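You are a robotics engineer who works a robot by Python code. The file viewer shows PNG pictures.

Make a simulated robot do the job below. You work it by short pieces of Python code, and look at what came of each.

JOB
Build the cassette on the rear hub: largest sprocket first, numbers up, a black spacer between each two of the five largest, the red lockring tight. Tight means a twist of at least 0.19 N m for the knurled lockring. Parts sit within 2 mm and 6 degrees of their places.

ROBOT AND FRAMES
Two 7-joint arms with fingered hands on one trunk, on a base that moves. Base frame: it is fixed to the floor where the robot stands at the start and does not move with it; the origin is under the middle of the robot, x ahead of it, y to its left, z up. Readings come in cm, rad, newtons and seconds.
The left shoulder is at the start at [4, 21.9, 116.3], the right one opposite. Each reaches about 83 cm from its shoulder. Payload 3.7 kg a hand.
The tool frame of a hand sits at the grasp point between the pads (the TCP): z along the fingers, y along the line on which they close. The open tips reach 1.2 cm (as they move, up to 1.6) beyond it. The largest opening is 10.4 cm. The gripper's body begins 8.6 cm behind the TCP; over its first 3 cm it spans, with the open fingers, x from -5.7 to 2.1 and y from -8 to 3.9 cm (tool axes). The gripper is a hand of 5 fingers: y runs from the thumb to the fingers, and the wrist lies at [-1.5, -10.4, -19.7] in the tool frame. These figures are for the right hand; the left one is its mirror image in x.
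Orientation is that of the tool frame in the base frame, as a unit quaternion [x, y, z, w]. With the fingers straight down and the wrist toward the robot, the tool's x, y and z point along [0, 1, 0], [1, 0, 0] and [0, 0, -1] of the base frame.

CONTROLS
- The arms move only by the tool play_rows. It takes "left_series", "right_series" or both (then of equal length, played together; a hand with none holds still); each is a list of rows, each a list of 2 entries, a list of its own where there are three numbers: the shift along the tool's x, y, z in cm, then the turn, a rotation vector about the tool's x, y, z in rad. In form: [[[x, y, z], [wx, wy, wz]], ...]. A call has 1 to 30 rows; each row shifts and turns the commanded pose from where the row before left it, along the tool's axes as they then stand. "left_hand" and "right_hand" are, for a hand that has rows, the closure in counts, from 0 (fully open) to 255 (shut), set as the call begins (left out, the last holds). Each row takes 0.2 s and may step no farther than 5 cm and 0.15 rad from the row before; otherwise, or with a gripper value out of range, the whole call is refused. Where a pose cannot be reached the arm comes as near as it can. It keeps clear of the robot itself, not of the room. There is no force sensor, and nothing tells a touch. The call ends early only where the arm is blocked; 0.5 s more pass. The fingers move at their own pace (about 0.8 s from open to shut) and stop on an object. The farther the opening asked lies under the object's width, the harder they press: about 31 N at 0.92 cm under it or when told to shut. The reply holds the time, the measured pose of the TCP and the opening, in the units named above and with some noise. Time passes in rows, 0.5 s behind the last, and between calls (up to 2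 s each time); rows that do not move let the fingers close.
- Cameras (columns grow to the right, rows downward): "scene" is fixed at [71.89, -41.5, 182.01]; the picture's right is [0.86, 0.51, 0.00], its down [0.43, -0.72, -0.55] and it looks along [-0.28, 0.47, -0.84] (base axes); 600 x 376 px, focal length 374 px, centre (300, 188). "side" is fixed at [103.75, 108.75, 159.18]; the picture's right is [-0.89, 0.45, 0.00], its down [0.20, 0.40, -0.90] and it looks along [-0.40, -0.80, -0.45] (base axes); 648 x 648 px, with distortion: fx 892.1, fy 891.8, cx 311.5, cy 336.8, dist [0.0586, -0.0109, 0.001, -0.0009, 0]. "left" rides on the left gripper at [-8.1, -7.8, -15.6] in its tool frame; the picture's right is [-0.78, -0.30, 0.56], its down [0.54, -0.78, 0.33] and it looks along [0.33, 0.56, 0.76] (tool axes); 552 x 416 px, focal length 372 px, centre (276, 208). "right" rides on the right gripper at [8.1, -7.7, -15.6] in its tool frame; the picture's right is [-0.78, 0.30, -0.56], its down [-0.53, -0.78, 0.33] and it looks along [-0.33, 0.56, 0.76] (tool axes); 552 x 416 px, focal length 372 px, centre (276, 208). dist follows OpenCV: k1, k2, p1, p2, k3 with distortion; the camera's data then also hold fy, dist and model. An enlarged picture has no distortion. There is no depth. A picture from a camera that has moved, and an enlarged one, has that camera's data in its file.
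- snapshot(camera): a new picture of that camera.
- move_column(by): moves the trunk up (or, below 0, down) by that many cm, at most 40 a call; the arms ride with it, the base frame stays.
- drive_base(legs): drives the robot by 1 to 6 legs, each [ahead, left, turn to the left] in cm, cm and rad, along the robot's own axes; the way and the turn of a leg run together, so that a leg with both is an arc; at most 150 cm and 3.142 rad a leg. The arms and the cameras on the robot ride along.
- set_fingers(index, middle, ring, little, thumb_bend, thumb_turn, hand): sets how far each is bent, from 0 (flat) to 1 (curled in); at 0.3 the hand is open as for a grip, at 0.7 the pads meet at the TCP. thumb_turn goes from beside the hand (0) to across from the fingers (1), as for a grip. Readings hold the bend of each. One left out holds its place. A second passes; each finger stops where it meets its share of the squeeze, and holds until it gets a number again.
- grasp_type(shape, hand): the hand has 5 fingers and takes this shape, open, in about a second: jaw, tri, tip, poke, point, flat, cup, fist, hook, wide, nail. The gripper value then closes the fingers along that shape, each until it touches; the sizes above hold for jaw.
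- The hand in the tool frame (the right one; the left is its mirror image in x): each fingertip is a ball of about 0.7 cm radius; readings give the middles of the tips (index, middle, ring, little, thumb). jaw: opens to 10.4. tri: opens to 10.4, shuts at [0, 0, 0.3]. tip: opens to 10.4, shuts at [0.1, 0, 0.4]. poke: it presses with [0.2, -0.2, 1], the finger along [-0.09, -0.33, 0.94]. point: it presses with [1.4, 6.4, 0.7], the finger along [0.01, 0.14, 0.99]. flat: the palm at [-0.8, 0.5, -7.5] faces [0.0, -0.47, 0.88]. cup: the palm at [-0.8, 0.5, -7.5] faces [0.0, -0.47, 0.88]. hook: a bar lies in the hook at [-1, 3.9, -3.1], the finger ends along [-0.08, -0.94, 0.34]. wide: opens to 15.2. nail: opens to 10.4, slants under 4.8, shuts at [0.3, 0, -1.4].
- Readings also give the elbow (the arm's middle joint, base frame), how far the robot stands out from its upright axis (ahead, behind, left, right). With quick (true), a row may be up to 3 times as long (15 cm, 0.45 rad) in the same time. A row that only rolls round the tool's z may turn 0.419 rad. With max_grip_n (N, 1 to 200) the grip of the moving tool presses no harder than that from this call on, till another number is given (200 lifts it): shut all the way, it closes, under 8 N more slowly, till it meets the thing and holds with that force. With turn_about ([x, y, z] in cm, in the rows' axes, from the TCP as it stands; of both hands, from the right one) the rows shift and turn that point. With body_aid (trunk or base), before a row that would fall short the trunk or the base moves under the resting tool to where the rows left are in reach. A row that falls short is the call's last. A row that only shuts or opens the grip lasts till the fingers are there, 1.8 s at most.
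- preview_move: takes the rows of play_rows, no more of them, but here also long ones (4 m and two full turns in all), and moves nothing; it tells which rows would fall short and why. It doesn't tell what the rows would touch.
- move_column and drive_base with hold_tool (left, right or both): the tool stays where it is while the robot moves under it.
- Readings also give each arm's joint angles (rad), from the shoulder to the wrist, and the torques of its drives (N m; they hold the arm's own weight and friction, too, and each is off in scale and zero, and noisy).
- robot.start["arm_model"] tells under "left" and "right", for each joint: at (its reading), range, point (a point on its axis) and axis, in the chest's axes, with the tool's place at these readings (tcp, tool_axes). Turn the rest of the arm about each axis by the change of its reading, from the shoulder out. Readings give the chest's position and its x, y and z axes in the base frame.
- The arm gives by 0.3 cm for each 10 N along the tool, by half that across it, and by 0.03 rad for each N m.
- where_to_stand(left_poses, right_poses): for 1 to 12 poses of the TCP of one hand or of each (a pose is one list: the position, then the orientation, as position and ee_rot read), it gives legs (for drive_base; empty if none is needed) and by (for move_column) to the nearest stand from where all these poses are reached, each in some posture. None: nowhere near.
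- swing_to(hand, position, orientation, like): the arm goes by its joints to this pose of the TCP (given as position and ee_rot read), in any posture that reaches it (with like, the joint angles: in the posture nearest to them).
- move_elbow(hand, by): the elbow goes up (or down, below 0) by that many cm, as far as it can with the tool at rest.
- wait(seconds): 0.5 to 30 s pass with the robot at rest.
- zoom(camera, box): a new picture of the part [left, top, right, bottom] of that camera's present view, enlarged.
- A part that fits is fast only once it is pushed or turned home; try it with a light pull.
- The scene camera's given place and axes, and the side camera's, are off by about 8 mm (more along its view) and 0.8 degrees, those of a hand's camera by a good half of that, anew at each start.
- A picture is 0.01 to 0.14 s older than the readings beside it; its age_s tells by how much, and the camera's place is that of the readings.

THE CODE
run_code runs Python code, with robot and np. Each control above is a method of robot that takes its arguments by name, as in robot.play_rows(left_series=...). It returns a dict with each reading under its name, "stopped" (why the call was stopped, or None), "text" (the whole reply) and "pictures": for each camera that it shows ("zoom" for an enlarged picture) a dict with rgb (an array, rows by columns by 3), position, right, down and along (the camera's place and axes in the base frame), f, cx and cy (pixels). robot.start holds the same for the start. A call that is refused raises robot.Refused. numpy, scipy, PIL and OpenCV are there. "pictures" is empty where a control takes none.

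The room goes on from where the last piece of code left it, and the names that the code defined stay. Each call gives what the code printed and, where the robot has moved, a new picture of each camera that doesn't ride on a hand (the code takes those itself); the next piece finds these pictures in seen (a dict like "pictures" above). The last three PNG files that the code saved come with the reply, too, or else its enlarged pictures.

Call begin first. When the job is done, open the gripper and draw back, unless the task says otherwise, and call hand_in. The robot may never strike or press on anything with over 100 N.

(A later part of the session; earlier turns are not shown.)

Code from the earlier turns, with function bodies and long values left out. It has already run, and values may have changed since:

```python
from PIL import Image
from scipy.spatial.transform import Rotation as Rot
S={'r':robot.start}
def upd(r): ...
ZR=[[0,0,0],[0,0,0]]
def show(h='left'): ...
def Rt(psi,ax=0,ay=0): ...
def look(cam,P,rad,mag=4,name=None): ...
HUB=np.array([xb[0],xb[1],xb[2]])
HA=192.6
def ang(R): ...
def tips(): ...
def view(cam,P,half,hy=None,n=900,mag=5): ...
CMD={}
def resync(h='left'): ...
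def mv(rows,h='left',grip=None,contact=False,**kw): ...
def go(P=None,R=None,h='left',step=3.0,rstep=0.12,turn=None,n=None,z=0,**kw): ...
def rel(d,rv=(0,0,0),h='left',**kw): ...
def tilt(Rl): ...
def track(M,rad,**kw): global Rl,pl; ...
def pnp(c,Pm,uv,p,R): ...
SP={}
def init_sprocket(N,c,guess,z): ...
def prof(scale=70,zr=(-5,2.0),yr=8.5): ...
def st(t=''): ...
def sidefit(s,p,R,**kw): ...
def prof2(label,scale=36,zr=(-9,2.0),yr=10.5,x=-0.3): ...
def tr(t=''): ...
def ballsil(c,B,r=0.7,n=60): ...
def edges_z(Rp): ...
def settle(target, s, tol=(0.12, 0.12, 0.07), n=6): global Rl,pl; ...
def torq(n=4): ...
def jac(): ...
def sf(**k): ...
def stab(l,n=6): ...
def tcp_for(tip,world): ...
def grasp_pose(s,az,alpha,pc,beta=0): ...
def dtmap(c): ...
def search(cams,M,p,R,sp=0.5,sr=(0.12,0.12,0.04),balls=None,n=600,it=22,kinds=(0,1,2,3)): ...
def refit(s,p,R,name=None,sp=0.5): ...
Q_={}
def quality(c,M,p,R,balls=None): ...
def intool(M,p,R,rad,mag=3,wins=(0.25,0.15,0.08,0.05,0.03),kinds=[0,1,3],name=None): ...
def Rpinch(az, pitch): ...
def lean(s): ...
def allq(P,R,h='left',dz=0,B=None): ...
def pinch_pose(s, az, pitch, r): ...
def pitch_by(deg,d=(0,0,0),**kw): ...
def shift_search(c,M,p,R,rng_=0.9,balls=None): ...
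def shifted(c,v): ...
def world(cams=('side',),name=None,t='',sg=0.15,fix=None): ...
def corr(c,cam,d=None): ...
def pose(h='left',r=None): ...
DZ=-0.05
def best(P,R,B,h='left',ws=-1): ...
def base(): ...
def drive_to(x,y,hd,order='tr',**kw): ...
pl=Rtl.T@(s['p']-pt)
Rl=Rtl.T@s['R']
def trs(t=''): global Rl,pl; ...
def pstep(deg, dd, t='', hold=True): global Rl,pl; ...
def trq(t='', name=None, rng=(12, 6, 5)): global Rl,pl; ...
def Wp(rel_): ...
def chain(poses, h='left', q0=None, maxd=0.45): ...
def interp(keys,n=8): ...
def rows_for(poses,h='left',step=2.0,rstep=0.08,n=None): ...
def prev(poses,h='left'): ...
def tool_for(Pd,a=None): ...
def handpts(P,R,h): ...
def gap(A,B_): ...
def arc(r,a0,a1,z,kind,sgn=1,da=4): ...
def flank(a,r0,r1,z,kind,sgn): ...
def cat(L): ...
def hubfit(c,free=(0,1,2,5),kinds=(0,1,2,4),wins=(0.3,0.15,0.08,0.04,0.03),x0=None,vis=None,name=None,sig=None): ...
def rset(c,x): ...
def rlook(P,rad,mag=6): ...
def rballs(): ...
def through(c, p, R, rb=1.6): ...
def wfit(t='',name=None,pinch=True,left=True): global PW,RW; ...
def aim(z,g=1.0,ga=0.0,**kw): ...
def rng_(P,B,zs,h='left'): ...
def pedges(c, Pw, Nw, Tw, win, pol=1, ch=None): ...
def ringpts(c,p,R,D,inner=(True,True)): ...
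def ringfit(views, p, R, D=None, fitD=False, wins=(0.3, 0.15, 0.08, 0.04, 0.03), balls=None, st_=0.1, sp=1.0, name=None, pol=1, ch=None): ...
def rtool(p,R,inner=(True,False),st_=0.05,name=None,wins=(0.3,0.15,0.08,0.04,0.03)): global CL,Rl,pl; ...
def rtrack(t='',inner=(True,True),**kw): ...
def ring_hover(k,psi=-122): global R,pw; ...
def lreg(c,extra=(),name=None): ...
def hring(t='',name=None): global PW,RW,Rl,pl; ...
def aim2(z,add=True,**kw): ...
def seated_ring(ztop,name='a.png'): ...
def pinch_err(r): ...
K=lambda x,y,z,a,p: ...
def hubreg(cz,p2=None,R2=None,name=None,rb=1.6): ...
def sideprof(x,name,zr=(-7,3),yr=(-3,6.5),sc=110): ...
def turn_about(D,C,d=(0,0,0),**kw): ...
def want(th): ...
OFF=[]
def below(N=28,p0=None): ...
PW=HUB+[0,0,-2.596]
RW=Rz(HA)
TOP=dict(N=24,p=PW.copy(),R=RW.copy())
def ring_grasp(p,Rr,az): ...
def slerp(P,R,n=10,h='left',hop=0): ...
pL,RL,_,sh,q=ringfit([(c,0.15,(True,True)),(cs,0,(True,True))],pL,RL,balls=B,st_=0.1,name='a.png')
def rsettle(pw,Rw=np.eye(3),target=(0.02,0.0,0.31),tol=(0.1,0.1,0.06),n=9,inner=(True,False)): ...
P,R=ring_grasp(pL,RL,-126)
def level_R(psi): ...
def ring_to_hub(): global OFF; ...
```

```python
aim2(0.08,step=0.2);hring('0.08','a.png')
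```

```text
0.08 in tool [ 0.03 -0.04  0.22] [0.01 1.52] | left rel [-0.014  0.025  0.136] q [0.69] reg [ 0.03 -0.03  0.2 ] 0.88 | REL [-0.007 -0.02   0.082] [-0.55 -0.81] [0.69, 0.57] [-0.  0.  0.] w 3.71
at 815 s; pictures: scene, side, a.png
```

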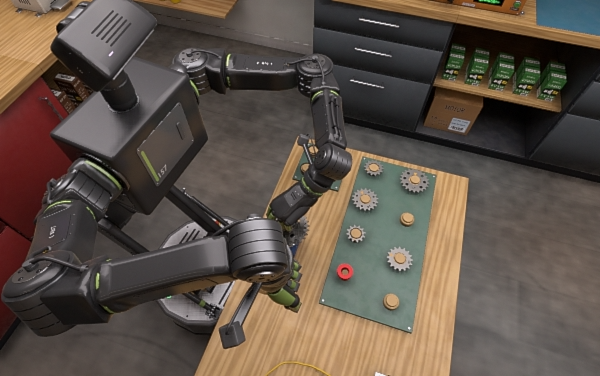

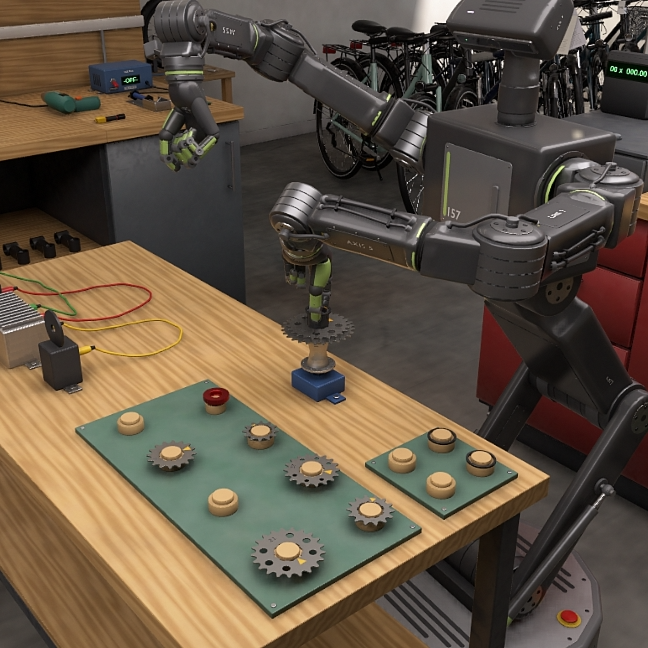

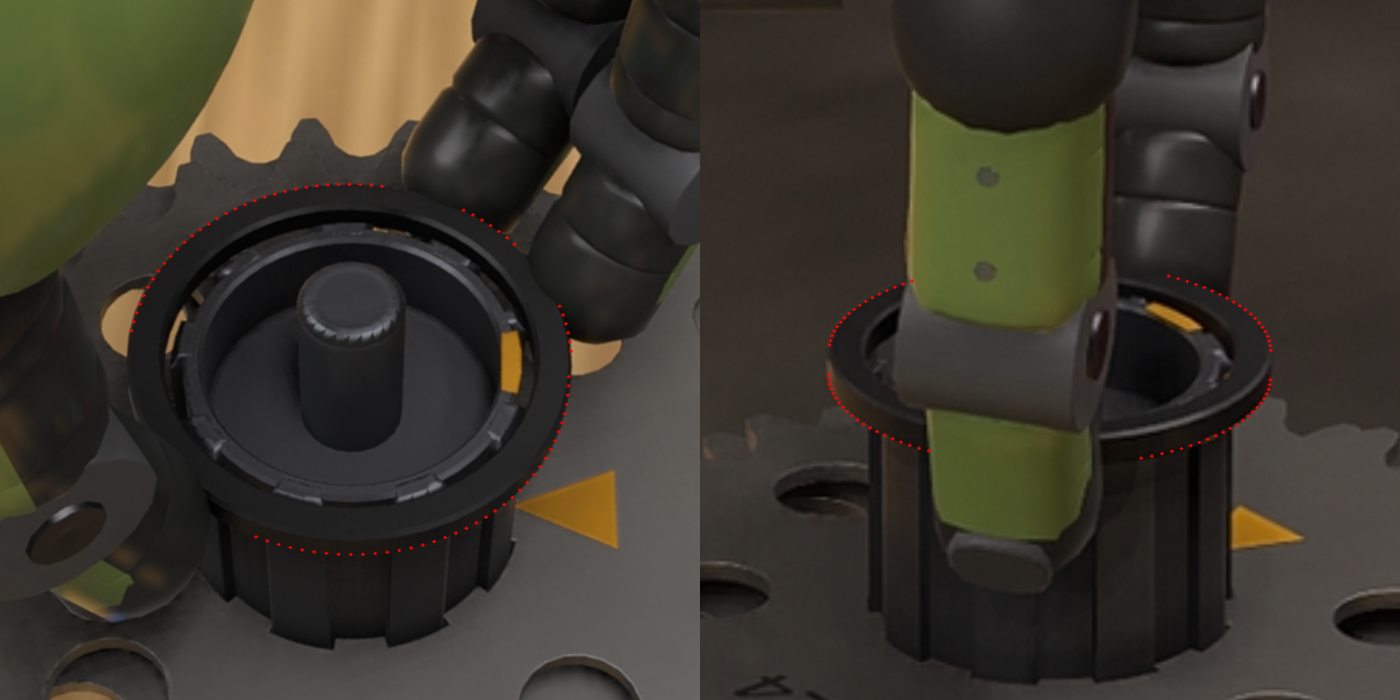

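```python
def ring_finish():
    zt=TOP['p'][2]-HUB[2];zr=zt+1.15
    aim2(min(-0.2,max(zr,-0.6)),step=0.25);hring('down')
    assert PW[2]-HUB[2]<-0.05 and np.abs(tilt(RW)).max()<5
    if zr<-0.75: aim2(zr,add=False,step=0.25);hring('low')
    mv([ZR]*3,grip=125,contact=True);rel([0,0,6],step=1.5)
    seated_ring(zt+0.29)
    Image.fromarray(view('side',HUB+[0,0,-2],6.5,4,1200,6)['rgb']).save('b.png')
ring_finish()
```

```text
down in tool [ 0.05 -0.08  0.19] [1.46 3.64] | left rel [-0.018  0.12  -0.556] q [0.36] reg [0.   0.15 0.1 ] 0.84 | REL [-0.023  0.008 -0.613] [-2.  -0.3] [0.58, 0.59] [-0.   -0.01  0.01] w 3.72
low in tool [ 0.06 -0.11  0.18] [1.85 3.67] | left rel [-0.023  0.154 -1.39 ] q [0.38] reg [0.02 0.04 0.08] 0.82 | REL [-0.047 -0.014 -1.453] [-2.75 -0.54] [0.41, 0.58] [ 0. -0. -0.] w 3.71
ring [-0.031 -0.025 -2.296] [0.12 0.17] [0.96, 0.93]
at 820 s; pictures: scene, side, a.png, b.png
```

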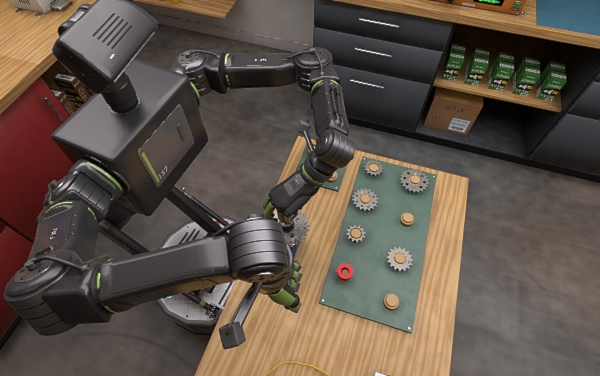

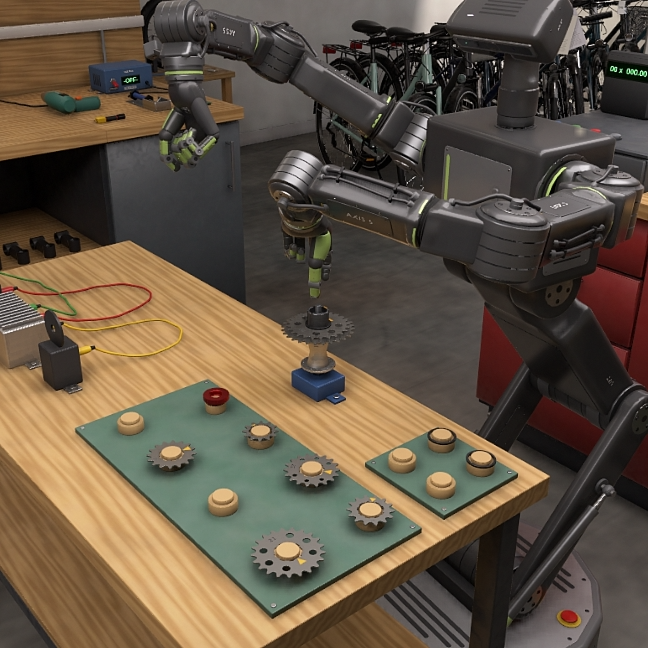

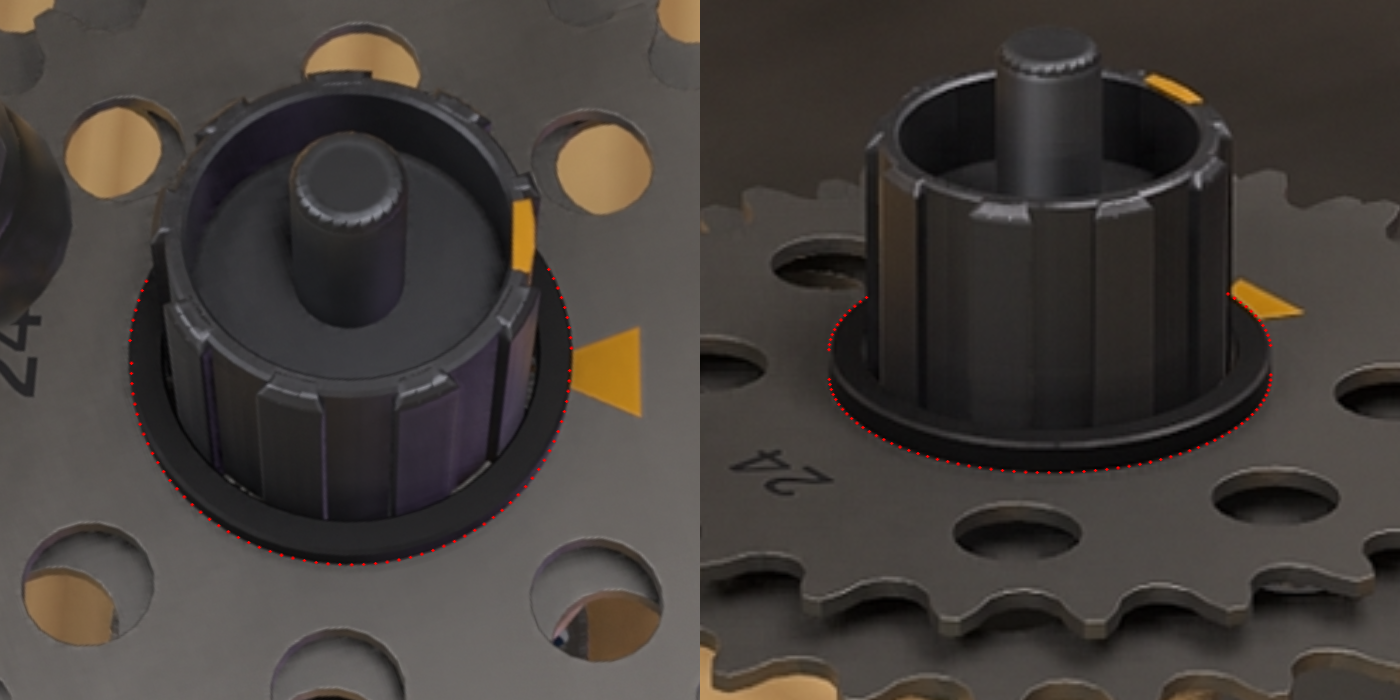

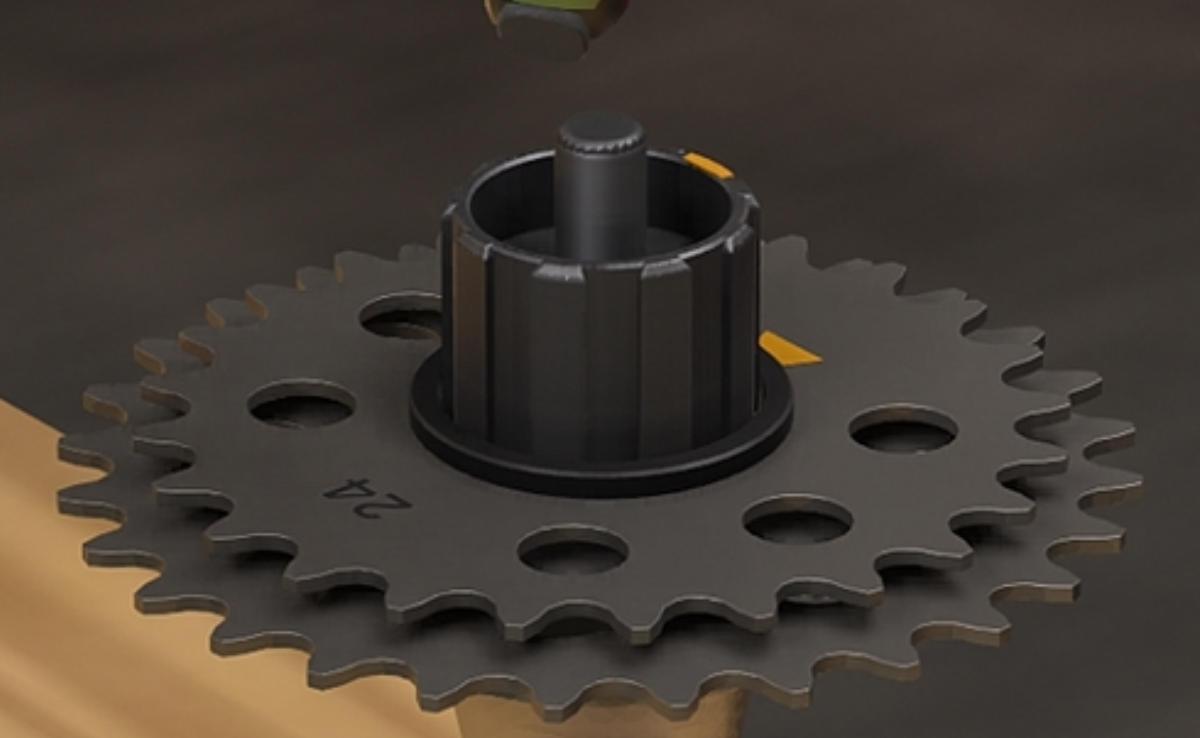

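```python
cands=[(x,y,h_,z) for x in(4,9,14) for y in(-14,-6,2) for h_ in(-0.2,0.1,0.35) for z in(116,)]
for N in(21,18,16,14,12):
    t=SP[N];da=(HA-ang(t['R'])+180)%360-180;res=[]
    for B in cands:
        for psi in range(-180,91,15):
            m2=best([HUB[0],HUB[1],102],Rt(psi+da),B)[0]
            if m2<0.25: continue
            m1=min(best([t['p'][0],t['p'][1],z],Rt(psi),B)[0] for z in(88,100));res.append((min(m1,m2),m1,m2,B,psi,round(psi+da)))
    res.sort(key=lambda r:-r[0]);print(N,round(da,1))
    for r_ in res[:5]: print('  ',r_)
    print('   here',[r_ for r_ in res if r_[3]==(4,-14,0.1,116) or r_[3]==(4,-6,0.1,116)][:3])
```

```text
21 86.6
   (0.54, 0.57, 0.54, (4, 2, -0.2, 116), -75, 12)
   (0.46, 0.65, 0.46, (9, 2, -0.2, 116), -75, 12)
   (0.45, 0.76, 0.45, (4, 2, -0.2, 116), -60, 27)
   (0.44, 0.53, 0.44, (4, -6, -0.2, 116), -60, 27)
   (0.44, 0.81, 0.44, (4, -6, -0.2, 116), -45, 42)
   here [(0.34, 0.34, 0.39, (4, -14, 0.1, 116), -15, 72), (0.3, 0.64, 0.3, (4, -14, 0.1, 116), 0, 87), (0.28, 0.53, 0.28, (4, -6, 0.1, 116), -30, 57)]
18 54.1
   (0.58, 0.68, 0.58, (4, -14, 0.35, 116), -60, -6)
   (0.57, 0.84, 0.57, (4, -14, 0.35, 116), -45, 9)
   (0.57, 0.66, 0.57, (4, 2, 0.1, 116), -90, -36)
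   (0.56, 0.69, 0.56, (4, 2, -0.2, 116), -45, 9)
   (0.55, 0.98, 0.55, (4, -6, 0.1, 116), -45, 9)
   here [(0.55, 0.98, 0.55, (4, -6, 0.1, 116), -45, 9), (0.54, 0.92, 0.54, (4, -14, 0.1, 116), -15, 39), (0.52, 0.58, 0.52, (4, -6, 0.1, 116), -90, -36)]
16 7.1
   (0.55, 0.79, 0.55, (4, 2, -0.2, 116), 0, 7)
   (0.49, 0.71, 0.49, (4, 2, -0.2, 116), 15, 22)
   (0.48, 0.65, 0.48, (4, -6, -0.2, 116), 30, 37)
   (0.48, 0.84, 0.48, (4, 2, -0.2, 116), -15, -8)
   (0.47, 0.51, 0.47, (4, 2, -0.2, 116), -60, -53)
   here [(0.46, 0.52, 0.46, (4, -14, 0.1, 116), 15, 22), (0.41, 0.41, 0.53, (4, -14, 0.1, 116), 30, 37), (0.4, 0.58, 0.4, (4, -14, 0.1, 116), 0, 7)]
14 -40.1
   (0.8, 0.92, 0.8, (4, -6, 0.1, 116), -45, -85)
   (0.76, 0.9, 0.76, (4, -14, 0.35, 116), -30, -70)
   (0.76, 0.82, 0.76, (4, 2, -0.2, 116), -60, -100)
   (0.76, 0.81, 0.76, (9, -14, 0.35, 116), -45, -85)
   (0.75, 0.99, 0.75, (4, -14, 0.35, 116), -15, -55)
   here [(0.8, 0.92, 0.8, (4, -6, 0.1, 116), -45, -85), (0.75, 0.75, 0.78, (4, -6, 0.1, 116), -60, -100), (0.74, 0.79, 0.74, (4, -14, 0.1, 116), -45, -85)]
12 -87.1
   (0.81, 0.81, 0.82, (4, -6, 0.1, 116), 0, -87)
   (0.78, 0.78, 0.78, (9, -14, 0.35, 116), 0, -87)
   (0.77, 0.89, 0.77, (4, -6, 0.1, 116), -15, -102)
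   (0.76, 0.77, 0.76, (4, 2, -0.2, 116), -30, -117)
   (0.75, 0.85, 0.75, (4, -14, 0.1, 116), 0, -87)
   here [(0.81, 0.81, 0.82, (4, -6, 0.1, 116), 0, -87), (0.77, 0.89, 0.77, (4, -6, 0.1, 116), -15, -102), (0.75, 0.85, 0.75, (4, -14, 0.1, 116), 0, -87)]
at 820 s; pictures: none, as the robot has not moved
```

```python
def clo(w): return int(round(np.interp(w,[1.3,2.1,3.8,4.7,5.9,7.1,8.4,10.2],[218,200,161,140,110,80,45,0])))
def wc(Rp): return np.sqrt((Rp+.7)**2-0.81)+Rp+.7-1.57
def curpsi():
    y=CMD['left'][1][:,1];return np.degrees(np.arctan2(y[1],y[0]))
def travel(P,psi,ax=0,n=10,psi0=None,grip=None,step=3,rstep=0.12,Rend=None):
    p0,R0=CMD['left'][:2];a0=curpsi() if psi0 is None else psi0;E0=Rot.from_matrix(Rt(a0).T@R0).as_rotvec();E1=np.radians([ax,0,0]) if Rend is None else Rot.from_matrix(Rt(psi).T@Rend).as_rotvec()
    poses=[(p0+(np.array(P,float)-p0)*t,Rt(a0+(psi-a0)*t)@Rot.from_rotvec(E0+(E1-E0)*t).as_matrix()) for t in np.arange(1,n+1)/n]
    r=robot.preview_move(left_series=rows_for(poses,n=1))
    if not r['text'].startswith('every row'): print(r['text'][:600]);raise RuntimeError('reach')
    return mv(rows_for(poses,step=step,rstep=rstep),grip=grip)
resync('left');resync('right');rel([0,0,6],step=3)
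go(Wp([40,-32,121]),None,h='right')
drive_to(4,2,-0.2);show();show('right')
s=SP[21];PSI=-68
travel([s['p'][0],s['p'][1],104],PSI,grip=clo(wc(s['Rp'])+1.4));go(s['p']+[0,0,4.5],Rt(PSI),step=2.5);show()
refit(s,s['p'],s['R'],sp=0.3,name='a.png')
```

```text
base [ 3.9   2.09 -0.2 ] chest [3.94, 1.85, 116.05]
left p [ 44.23  -6.45 110.31] yaw -139.79 z [-0.0186 -0.0068 -0.9998] w 5.27 q [ 1.79  0.36 -1.45  1.4   2.35 -1.52 -1.12] elb [ 43.  26. 123.]
right p [ 36.7  -37.22 121.07] yaw 161.56 z [ 0.691   0.0388 -0.7218] w 0.02 q [ 2.52  1.12 -1.87  1.75 -0.96  1.85  0.69] elb [  7. -49. 128.]
left p [69.19 31.16 92.65] yaw -67.99 z [-4.e-04  2.e-03 -1.e+00] w 9.47 q [ 1.49  0.92 -1.56  0.82  2.17 -1.23 -1.22] elb [ 37.  42. 115.]
fit n [453, 527] med mm [0.041, 0.067] shifts [[-0.104, -0.02, -0.03], [0.0, 0.0, 0.0]]
[69.01222596 31.08351256 87.9118262 ] [0.09 0.09] 105.8905378857006
at 833 s; pictures: scene, side, a.png
```

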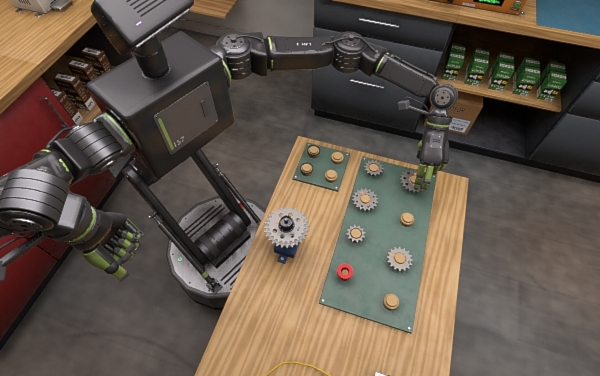

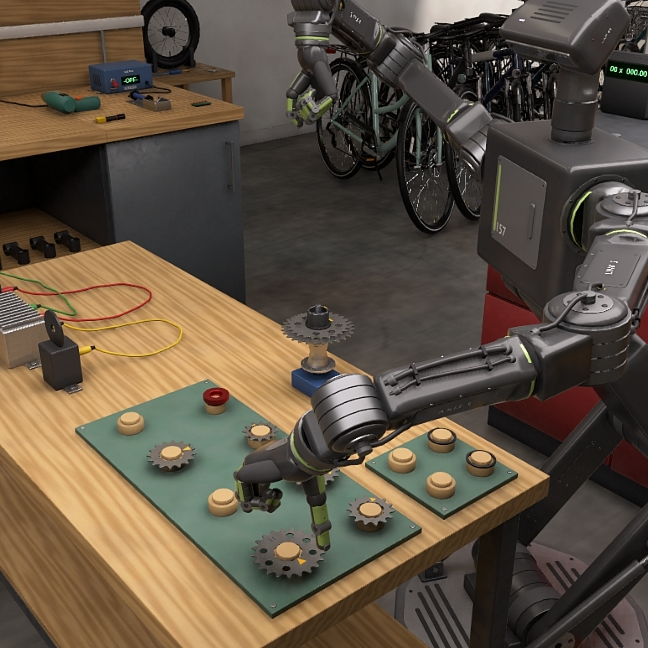

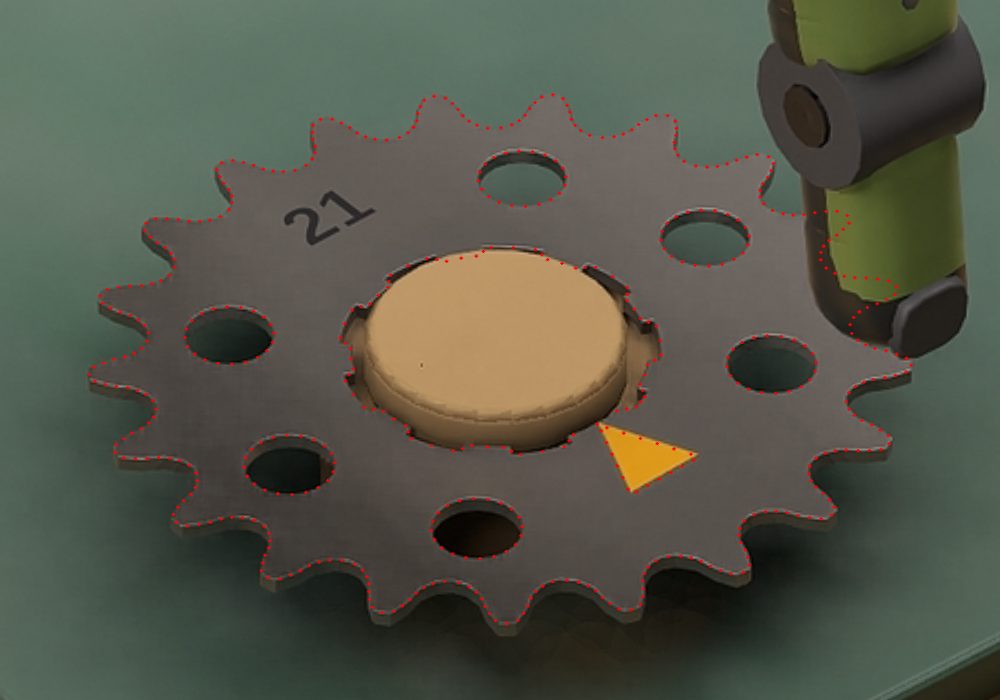

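```python
def spr_down(zt=0.245,yt=-0.07):
    global pl,Rl
    R=CMD['left'][1];go(s['p']+[0,0,1.7],None,step=1.5)
    pl,Rl,p_,R_,c=intool(s['M'],s['p'],s['R'],s['Rp']+1);print(pl)
    rel(R@(pl-[0,yt,zt+0.05]),step=0.5,contact=True)
    settle((0,yt,zt),s,tol=(0.12,0.12,0.06),n=9)
    mv([ZR]*2,grip=clo(wc(s['Rp'])+0.5),contact=True);tr('pre')
spr_down()
Image.fromarray(view('side',s['p']+[0,0,1],7,5,1100,6)['rgb']).save('a.png')
```

```text
[ 0.02198569 -0.12699162  1.73917748]
  settle [-0.067 -0.116  0.256] [ 0.21 -0.07]
pre w 8.9 p [69.13, 31.08, 87.82] tips [[-0.94, 5.1, 0.45], [0.93, 5.2, 0.41], [2.49, -0.69, -5.51], [0.07, -5.2, 0.36]] bend [0.36, 0.35, 0.95, 0.96, 0.36, 0.98]
in tool [-0.139 -0.072  0.219] tilt [ 0.24 -0.09] world [68.869 31.155 87.801] ang 105.90 wtilt [0.07 0.13] w 8.9
   ball centre below top face: I 0.29 M 0.24 T 0.18
at 836 s; pictures: scene, side, a.png
```

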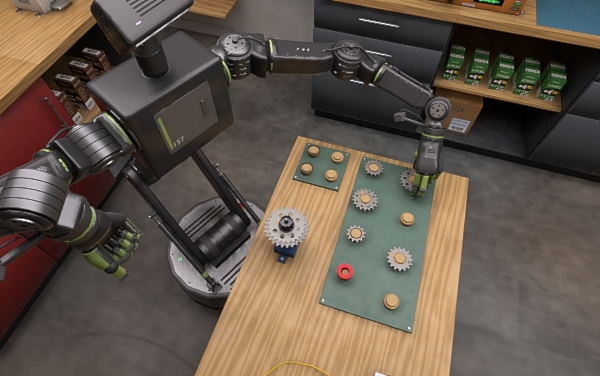

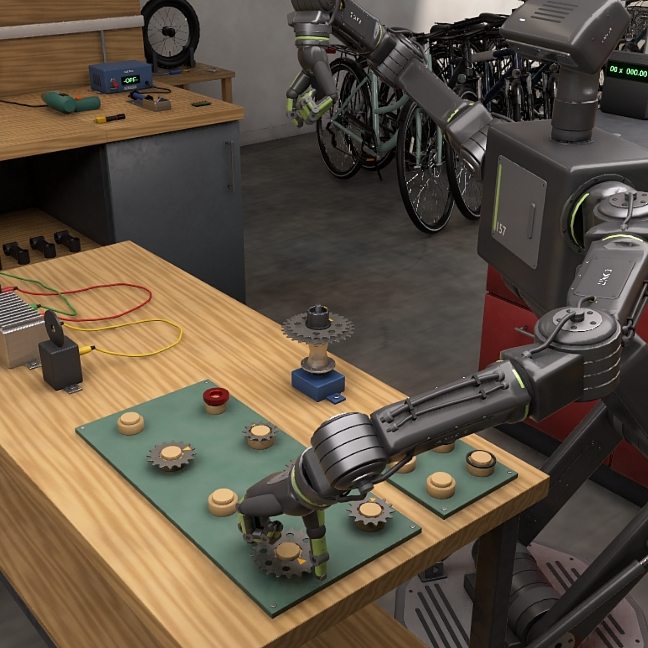

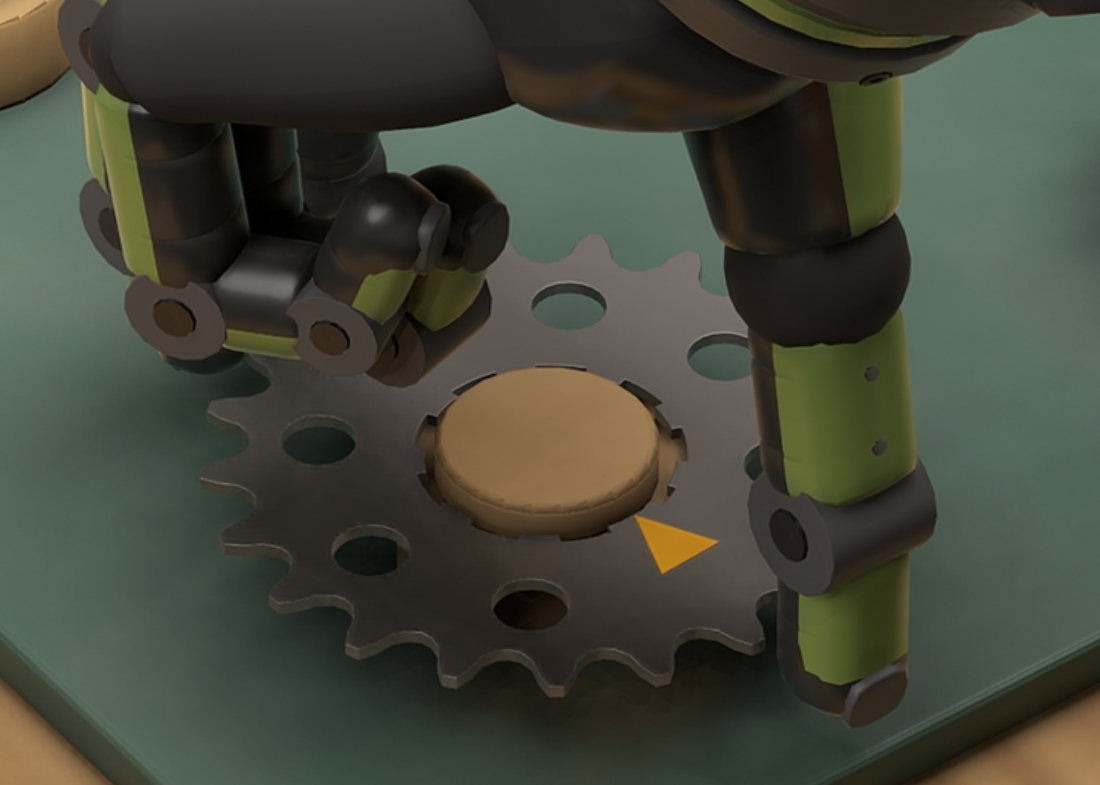

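```python
settle((0,-0.07,0.285),s,tol=(0.1,0.12,0.045),n=9);tr('pre')
mv([ZR]*3,grip=255,contact=True,max_grip_n=5);tr('5N')
mv([ZR]*2,grip=255,contact=True,max_grip_n=8);tr('8N')
rel([0,0,0.3],contact=True);tr('up')
```

```text
settle [-0.14  -0.073  0.218] [ 0.24 -0.08]
  settle [-0.034 -0.097  0.277] [ 0.22 -0.08]
pre w 8.89 p [69.08, 31.13, 87.65] tips [[-0.94, 5.1, 0.45], [0.93, 5.2, 0.41], [2.49, -0.69, -5.51], [0.07, -5.2, 0.36]] bend [0.36, 0.35, 0.95, 0.96, 0.36, 0.98]
in tool [-0.034 -0.097  0.277] tilt [ 0.21 -0.08] world [69.043 31.044 87.742] ang 105.87 wtilt [-0.01  0.08] w 8.89
   ball centre below top face: I 0.23 M 0.19 T 0.13
5N w 8.04 p [69.1, 31.11, 87.63] tips [[-0.95, 4.87, 0.47], [0.89, 4.74, 0.37], [2.52, -0.66, -6.2], [0.02, -4.98, 0.28]] bend [0.38, 0.39, 0.99, 1.0, 0.39, 0.98]
in tool [-0.084 -0.154  0.218] tilt [0.15 0.1 ] world [68.994 31.067 87.771] ang 106.15 wtilt [ 0.01 -0.11] w 8.04
   ball centre below top face: I 0.30 M 0.19 T 0.12
8N w 8.07 p [69.1, 31.13, 87.63] tips [[-0.95, 4.87, 0.47], [0.89, 4.74, 0.37], [2.44, -0.54, -6.46], [0.02, -4.98, 0.28]] bend [0.38, 0.39, 1.0, 1.0, 0.39, 0.99]
in tool [-0.09  -0.142  0.219] tilt [0.08 0.16] world [68.997 31.065 87.781] ang 105.65 wtilt [-0.05 -0.2 ] w 8.07
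   ball centre below top face: I 0.29 M 0.19 T 0.12
up w 8.07 p [69.01, 31.17, 88.06] tips [[-0.95, 4.87, 0.47], [0.89, 4.74, 0.37], [2.55, -0.38, -6.58], [0.06, -5.01, 0.34]] bend [0.38, 0.39, 1.0, 1.0, 0.39, 0.99]
in tool [-0.053 -0.137  0.231] tilt [0.78 0.14] world [68.775 31.296 88.104] ang 105.75 wtilt [0.66 0.01] w 8.07
   ball centre below top face: I 0.29 M 0.17 T 0.17
at 840 s; pictures: scene, side, 2800_zoom.png, 2801_zoom.png, 2802_zoom.png
```

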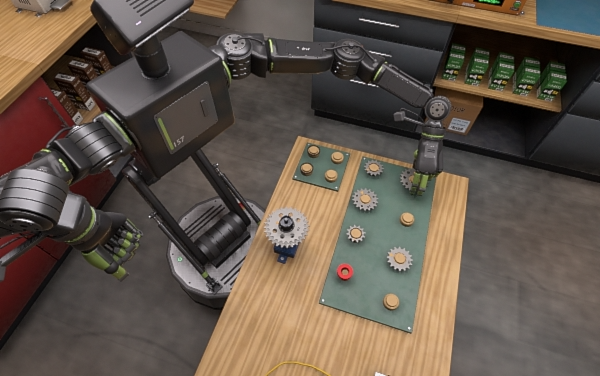

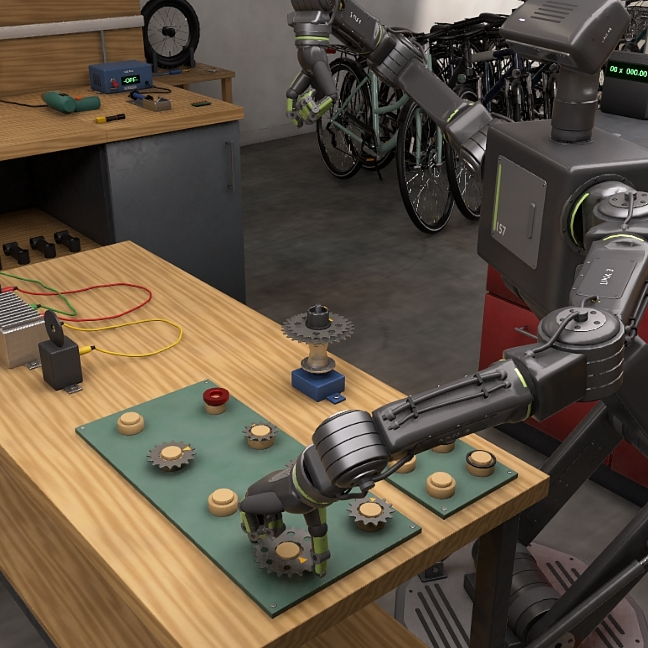

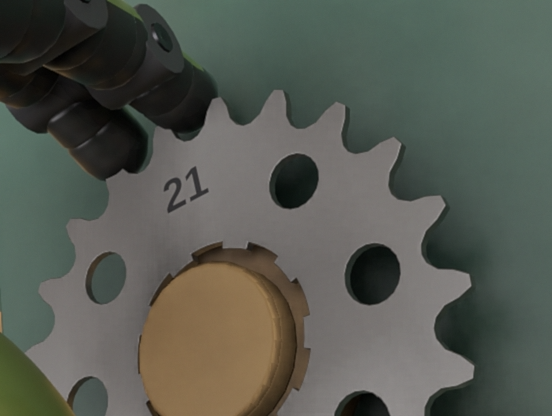

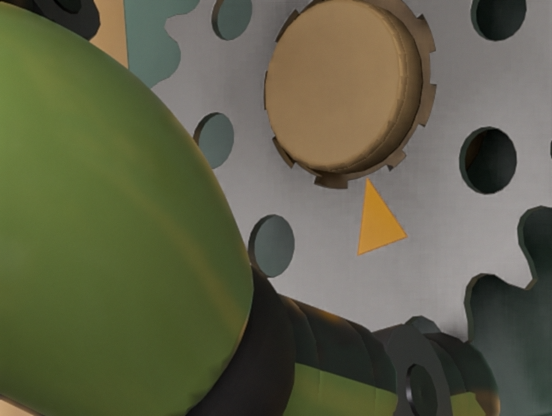

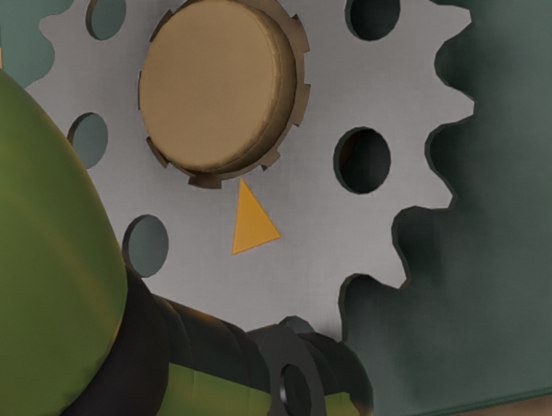

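```python
def tk(t=''):
    global pl,Rl
    pt,Rtl=pose();pl,Rl,p_,R_,c=intool(s['M'],pt+Rtl@pl,Rtl@Rl,s['Rp']+1)
    n=Rl[:,2];tp=tips();f=lambda x,y:pl[2]-(n[0]*(x-pl[0])+n[1]*(y-pl[1]))/n[2]
    print(t,'in tool',pl.round(2),tilt(Rl),'depth',[round(float(tp[i,2]-DZ-f(tp[i,0],tp[i,1]*s['Rp']/(s['Rp']+.7))),2) for i in(0,1,4)],'w',S['r']['left_width'],'| world',p_.round(2),'ang %.2f'%(ang(R_)%360),tilt(R_),'q%.2f'%Q_['q']);return p_,R_
upd(robot.wait(seconds=4));tk('wait')
rel([0,0,0.6],step=0.3,contact=True);tk('up');upd(robot.wait(seconds=2));tk('wait')
Image.fromarray(view('side',s['p']+[0,0,1],7,5,1100,6)['rgb']).save('a.png')
```

```text
wait in tool [-0.02 -0.15  0.23] [-0.01  0.17] depth [0.28, 0.18, 0.15] w 8.08 | world [68.79 31.3  88.09] ang 105.48 [-0.03 -0.29] q0.83
up in tool [-0.13 -0.14  0.24] [-0.09  0.16] depth [0.27, 0.17, 0.09] w 8.08 | world [68.76 31.17 88.84] ang 106.42 [-0.22 -0.27] q0.84
wait in tool [-0.14 -0.12  0.24] [-0.3  0.2] depth [0.27, 0.18, 0.11] w 8.07 | world [68.77 31.15 88.82] ang 106.06 [-0.37 -0.38] q0.86
at 847 s; pictures: scene, side, a.png
```

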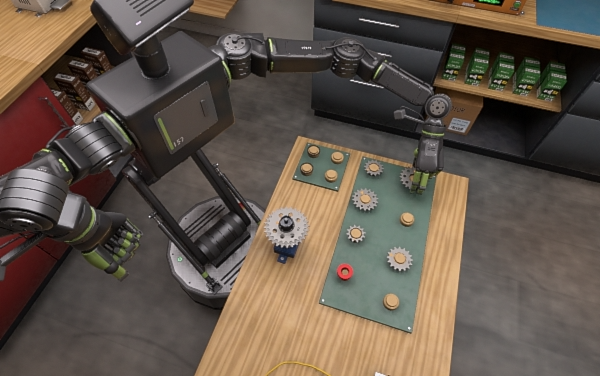

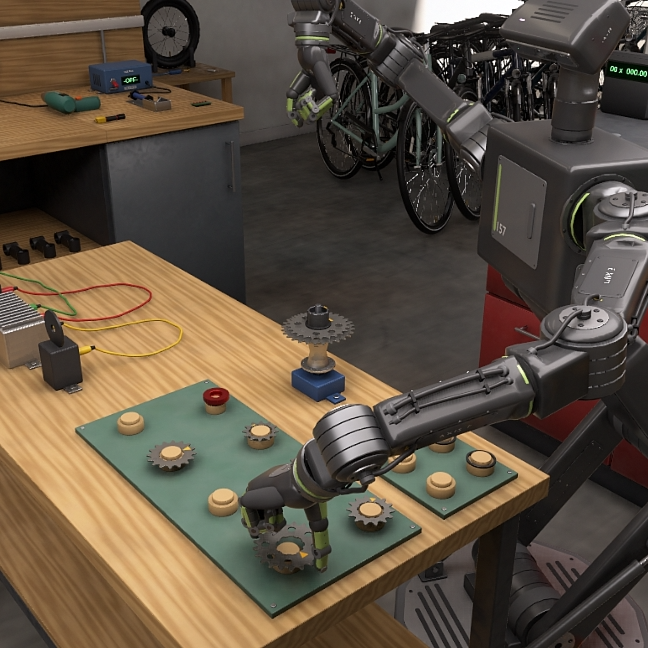

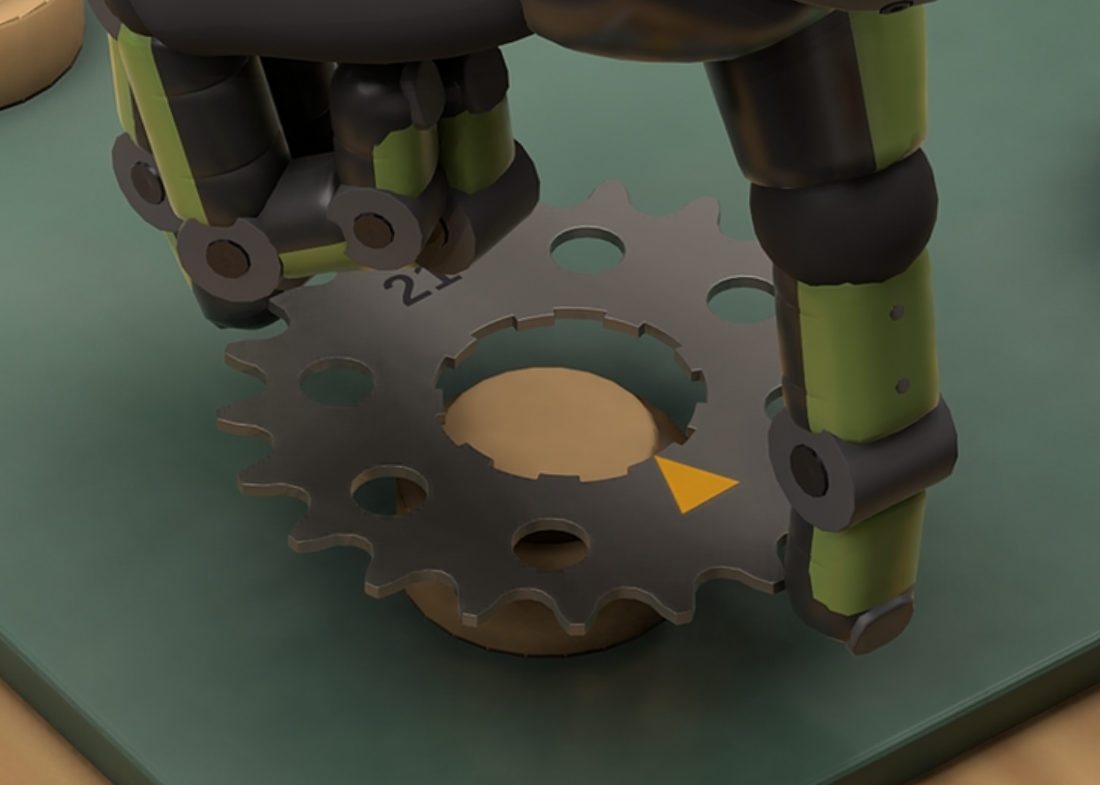

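```python
def psi_for():
    y=tool_for(HUB)[1][:,1];return np.degrees(np.arctan2(y[1],y[0]))
rel([0,0,3],step=1)
ph=psi_for();print(ph)
travel([57.5,4,93],ph,step=1.6,rstep=0.07);tk('carried');show()
go([57.5,4,103.2],None,step=1.5)
go(*tool_for(HUB+[0,0,3.2]),step=1.5);tk('over');show()
go(*tool_for(HUB+[0,0,1.7]),step=0.8);tk('1.7')
c=look('left',HUB,7,3);Image.fromarray(c['rgb']).save('a.png')
Image.fromarray(view('side',HUB,7.5,5,1200,6)['rgb']).save('b.png')
```

```text
18.5539894682752
carried in tool [-0.13 -0.12  0.29] [-0.58 -0.18] depth [0.24, 0.16, 0.03] w 8.34 | world [57.65  3.78 92.6 ] ang 192.51 [ 0.14 -0.84] q0.81
left p [57.6   3.97 93.05] yaw 18.55 z [-5.0e-04  2.8e-03 -1.0e+00] w 8.34 q [ 1.66  0.52 -1.78  1.82  0.98 -1.57  1.87] elb [ 43.  31. 118.]
over in tool [-0.12 -0.12  0.31] [-0.77 -0.3 ] depth [0.18, 0.11, 0.0] w 8.34 | world [ 46.34  -6.23 102.67] ang 192.67 [-0.2  -0.62] q0.76
left p [ 46.26  -6.27 103.27] yaw 18.55 z [ 0.0021 -0.004  -1.    ] w 8.34 q [ 1.93  0.18 -1.69  1.88  1.35 -1.78  2.16] elb [ 42.  20. 127.]
1.7 in tool [-0.12 -0.12  0.31] [-0.77 -0.26] depth [0.18, 0.11, 0.01] w 8.34 | world [ 46.31  -6.36 101.41] ang 192.72 [ 0.04 -0.01] q0.77
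at 860 s; pictures: scene, side, a.png, b.png
```

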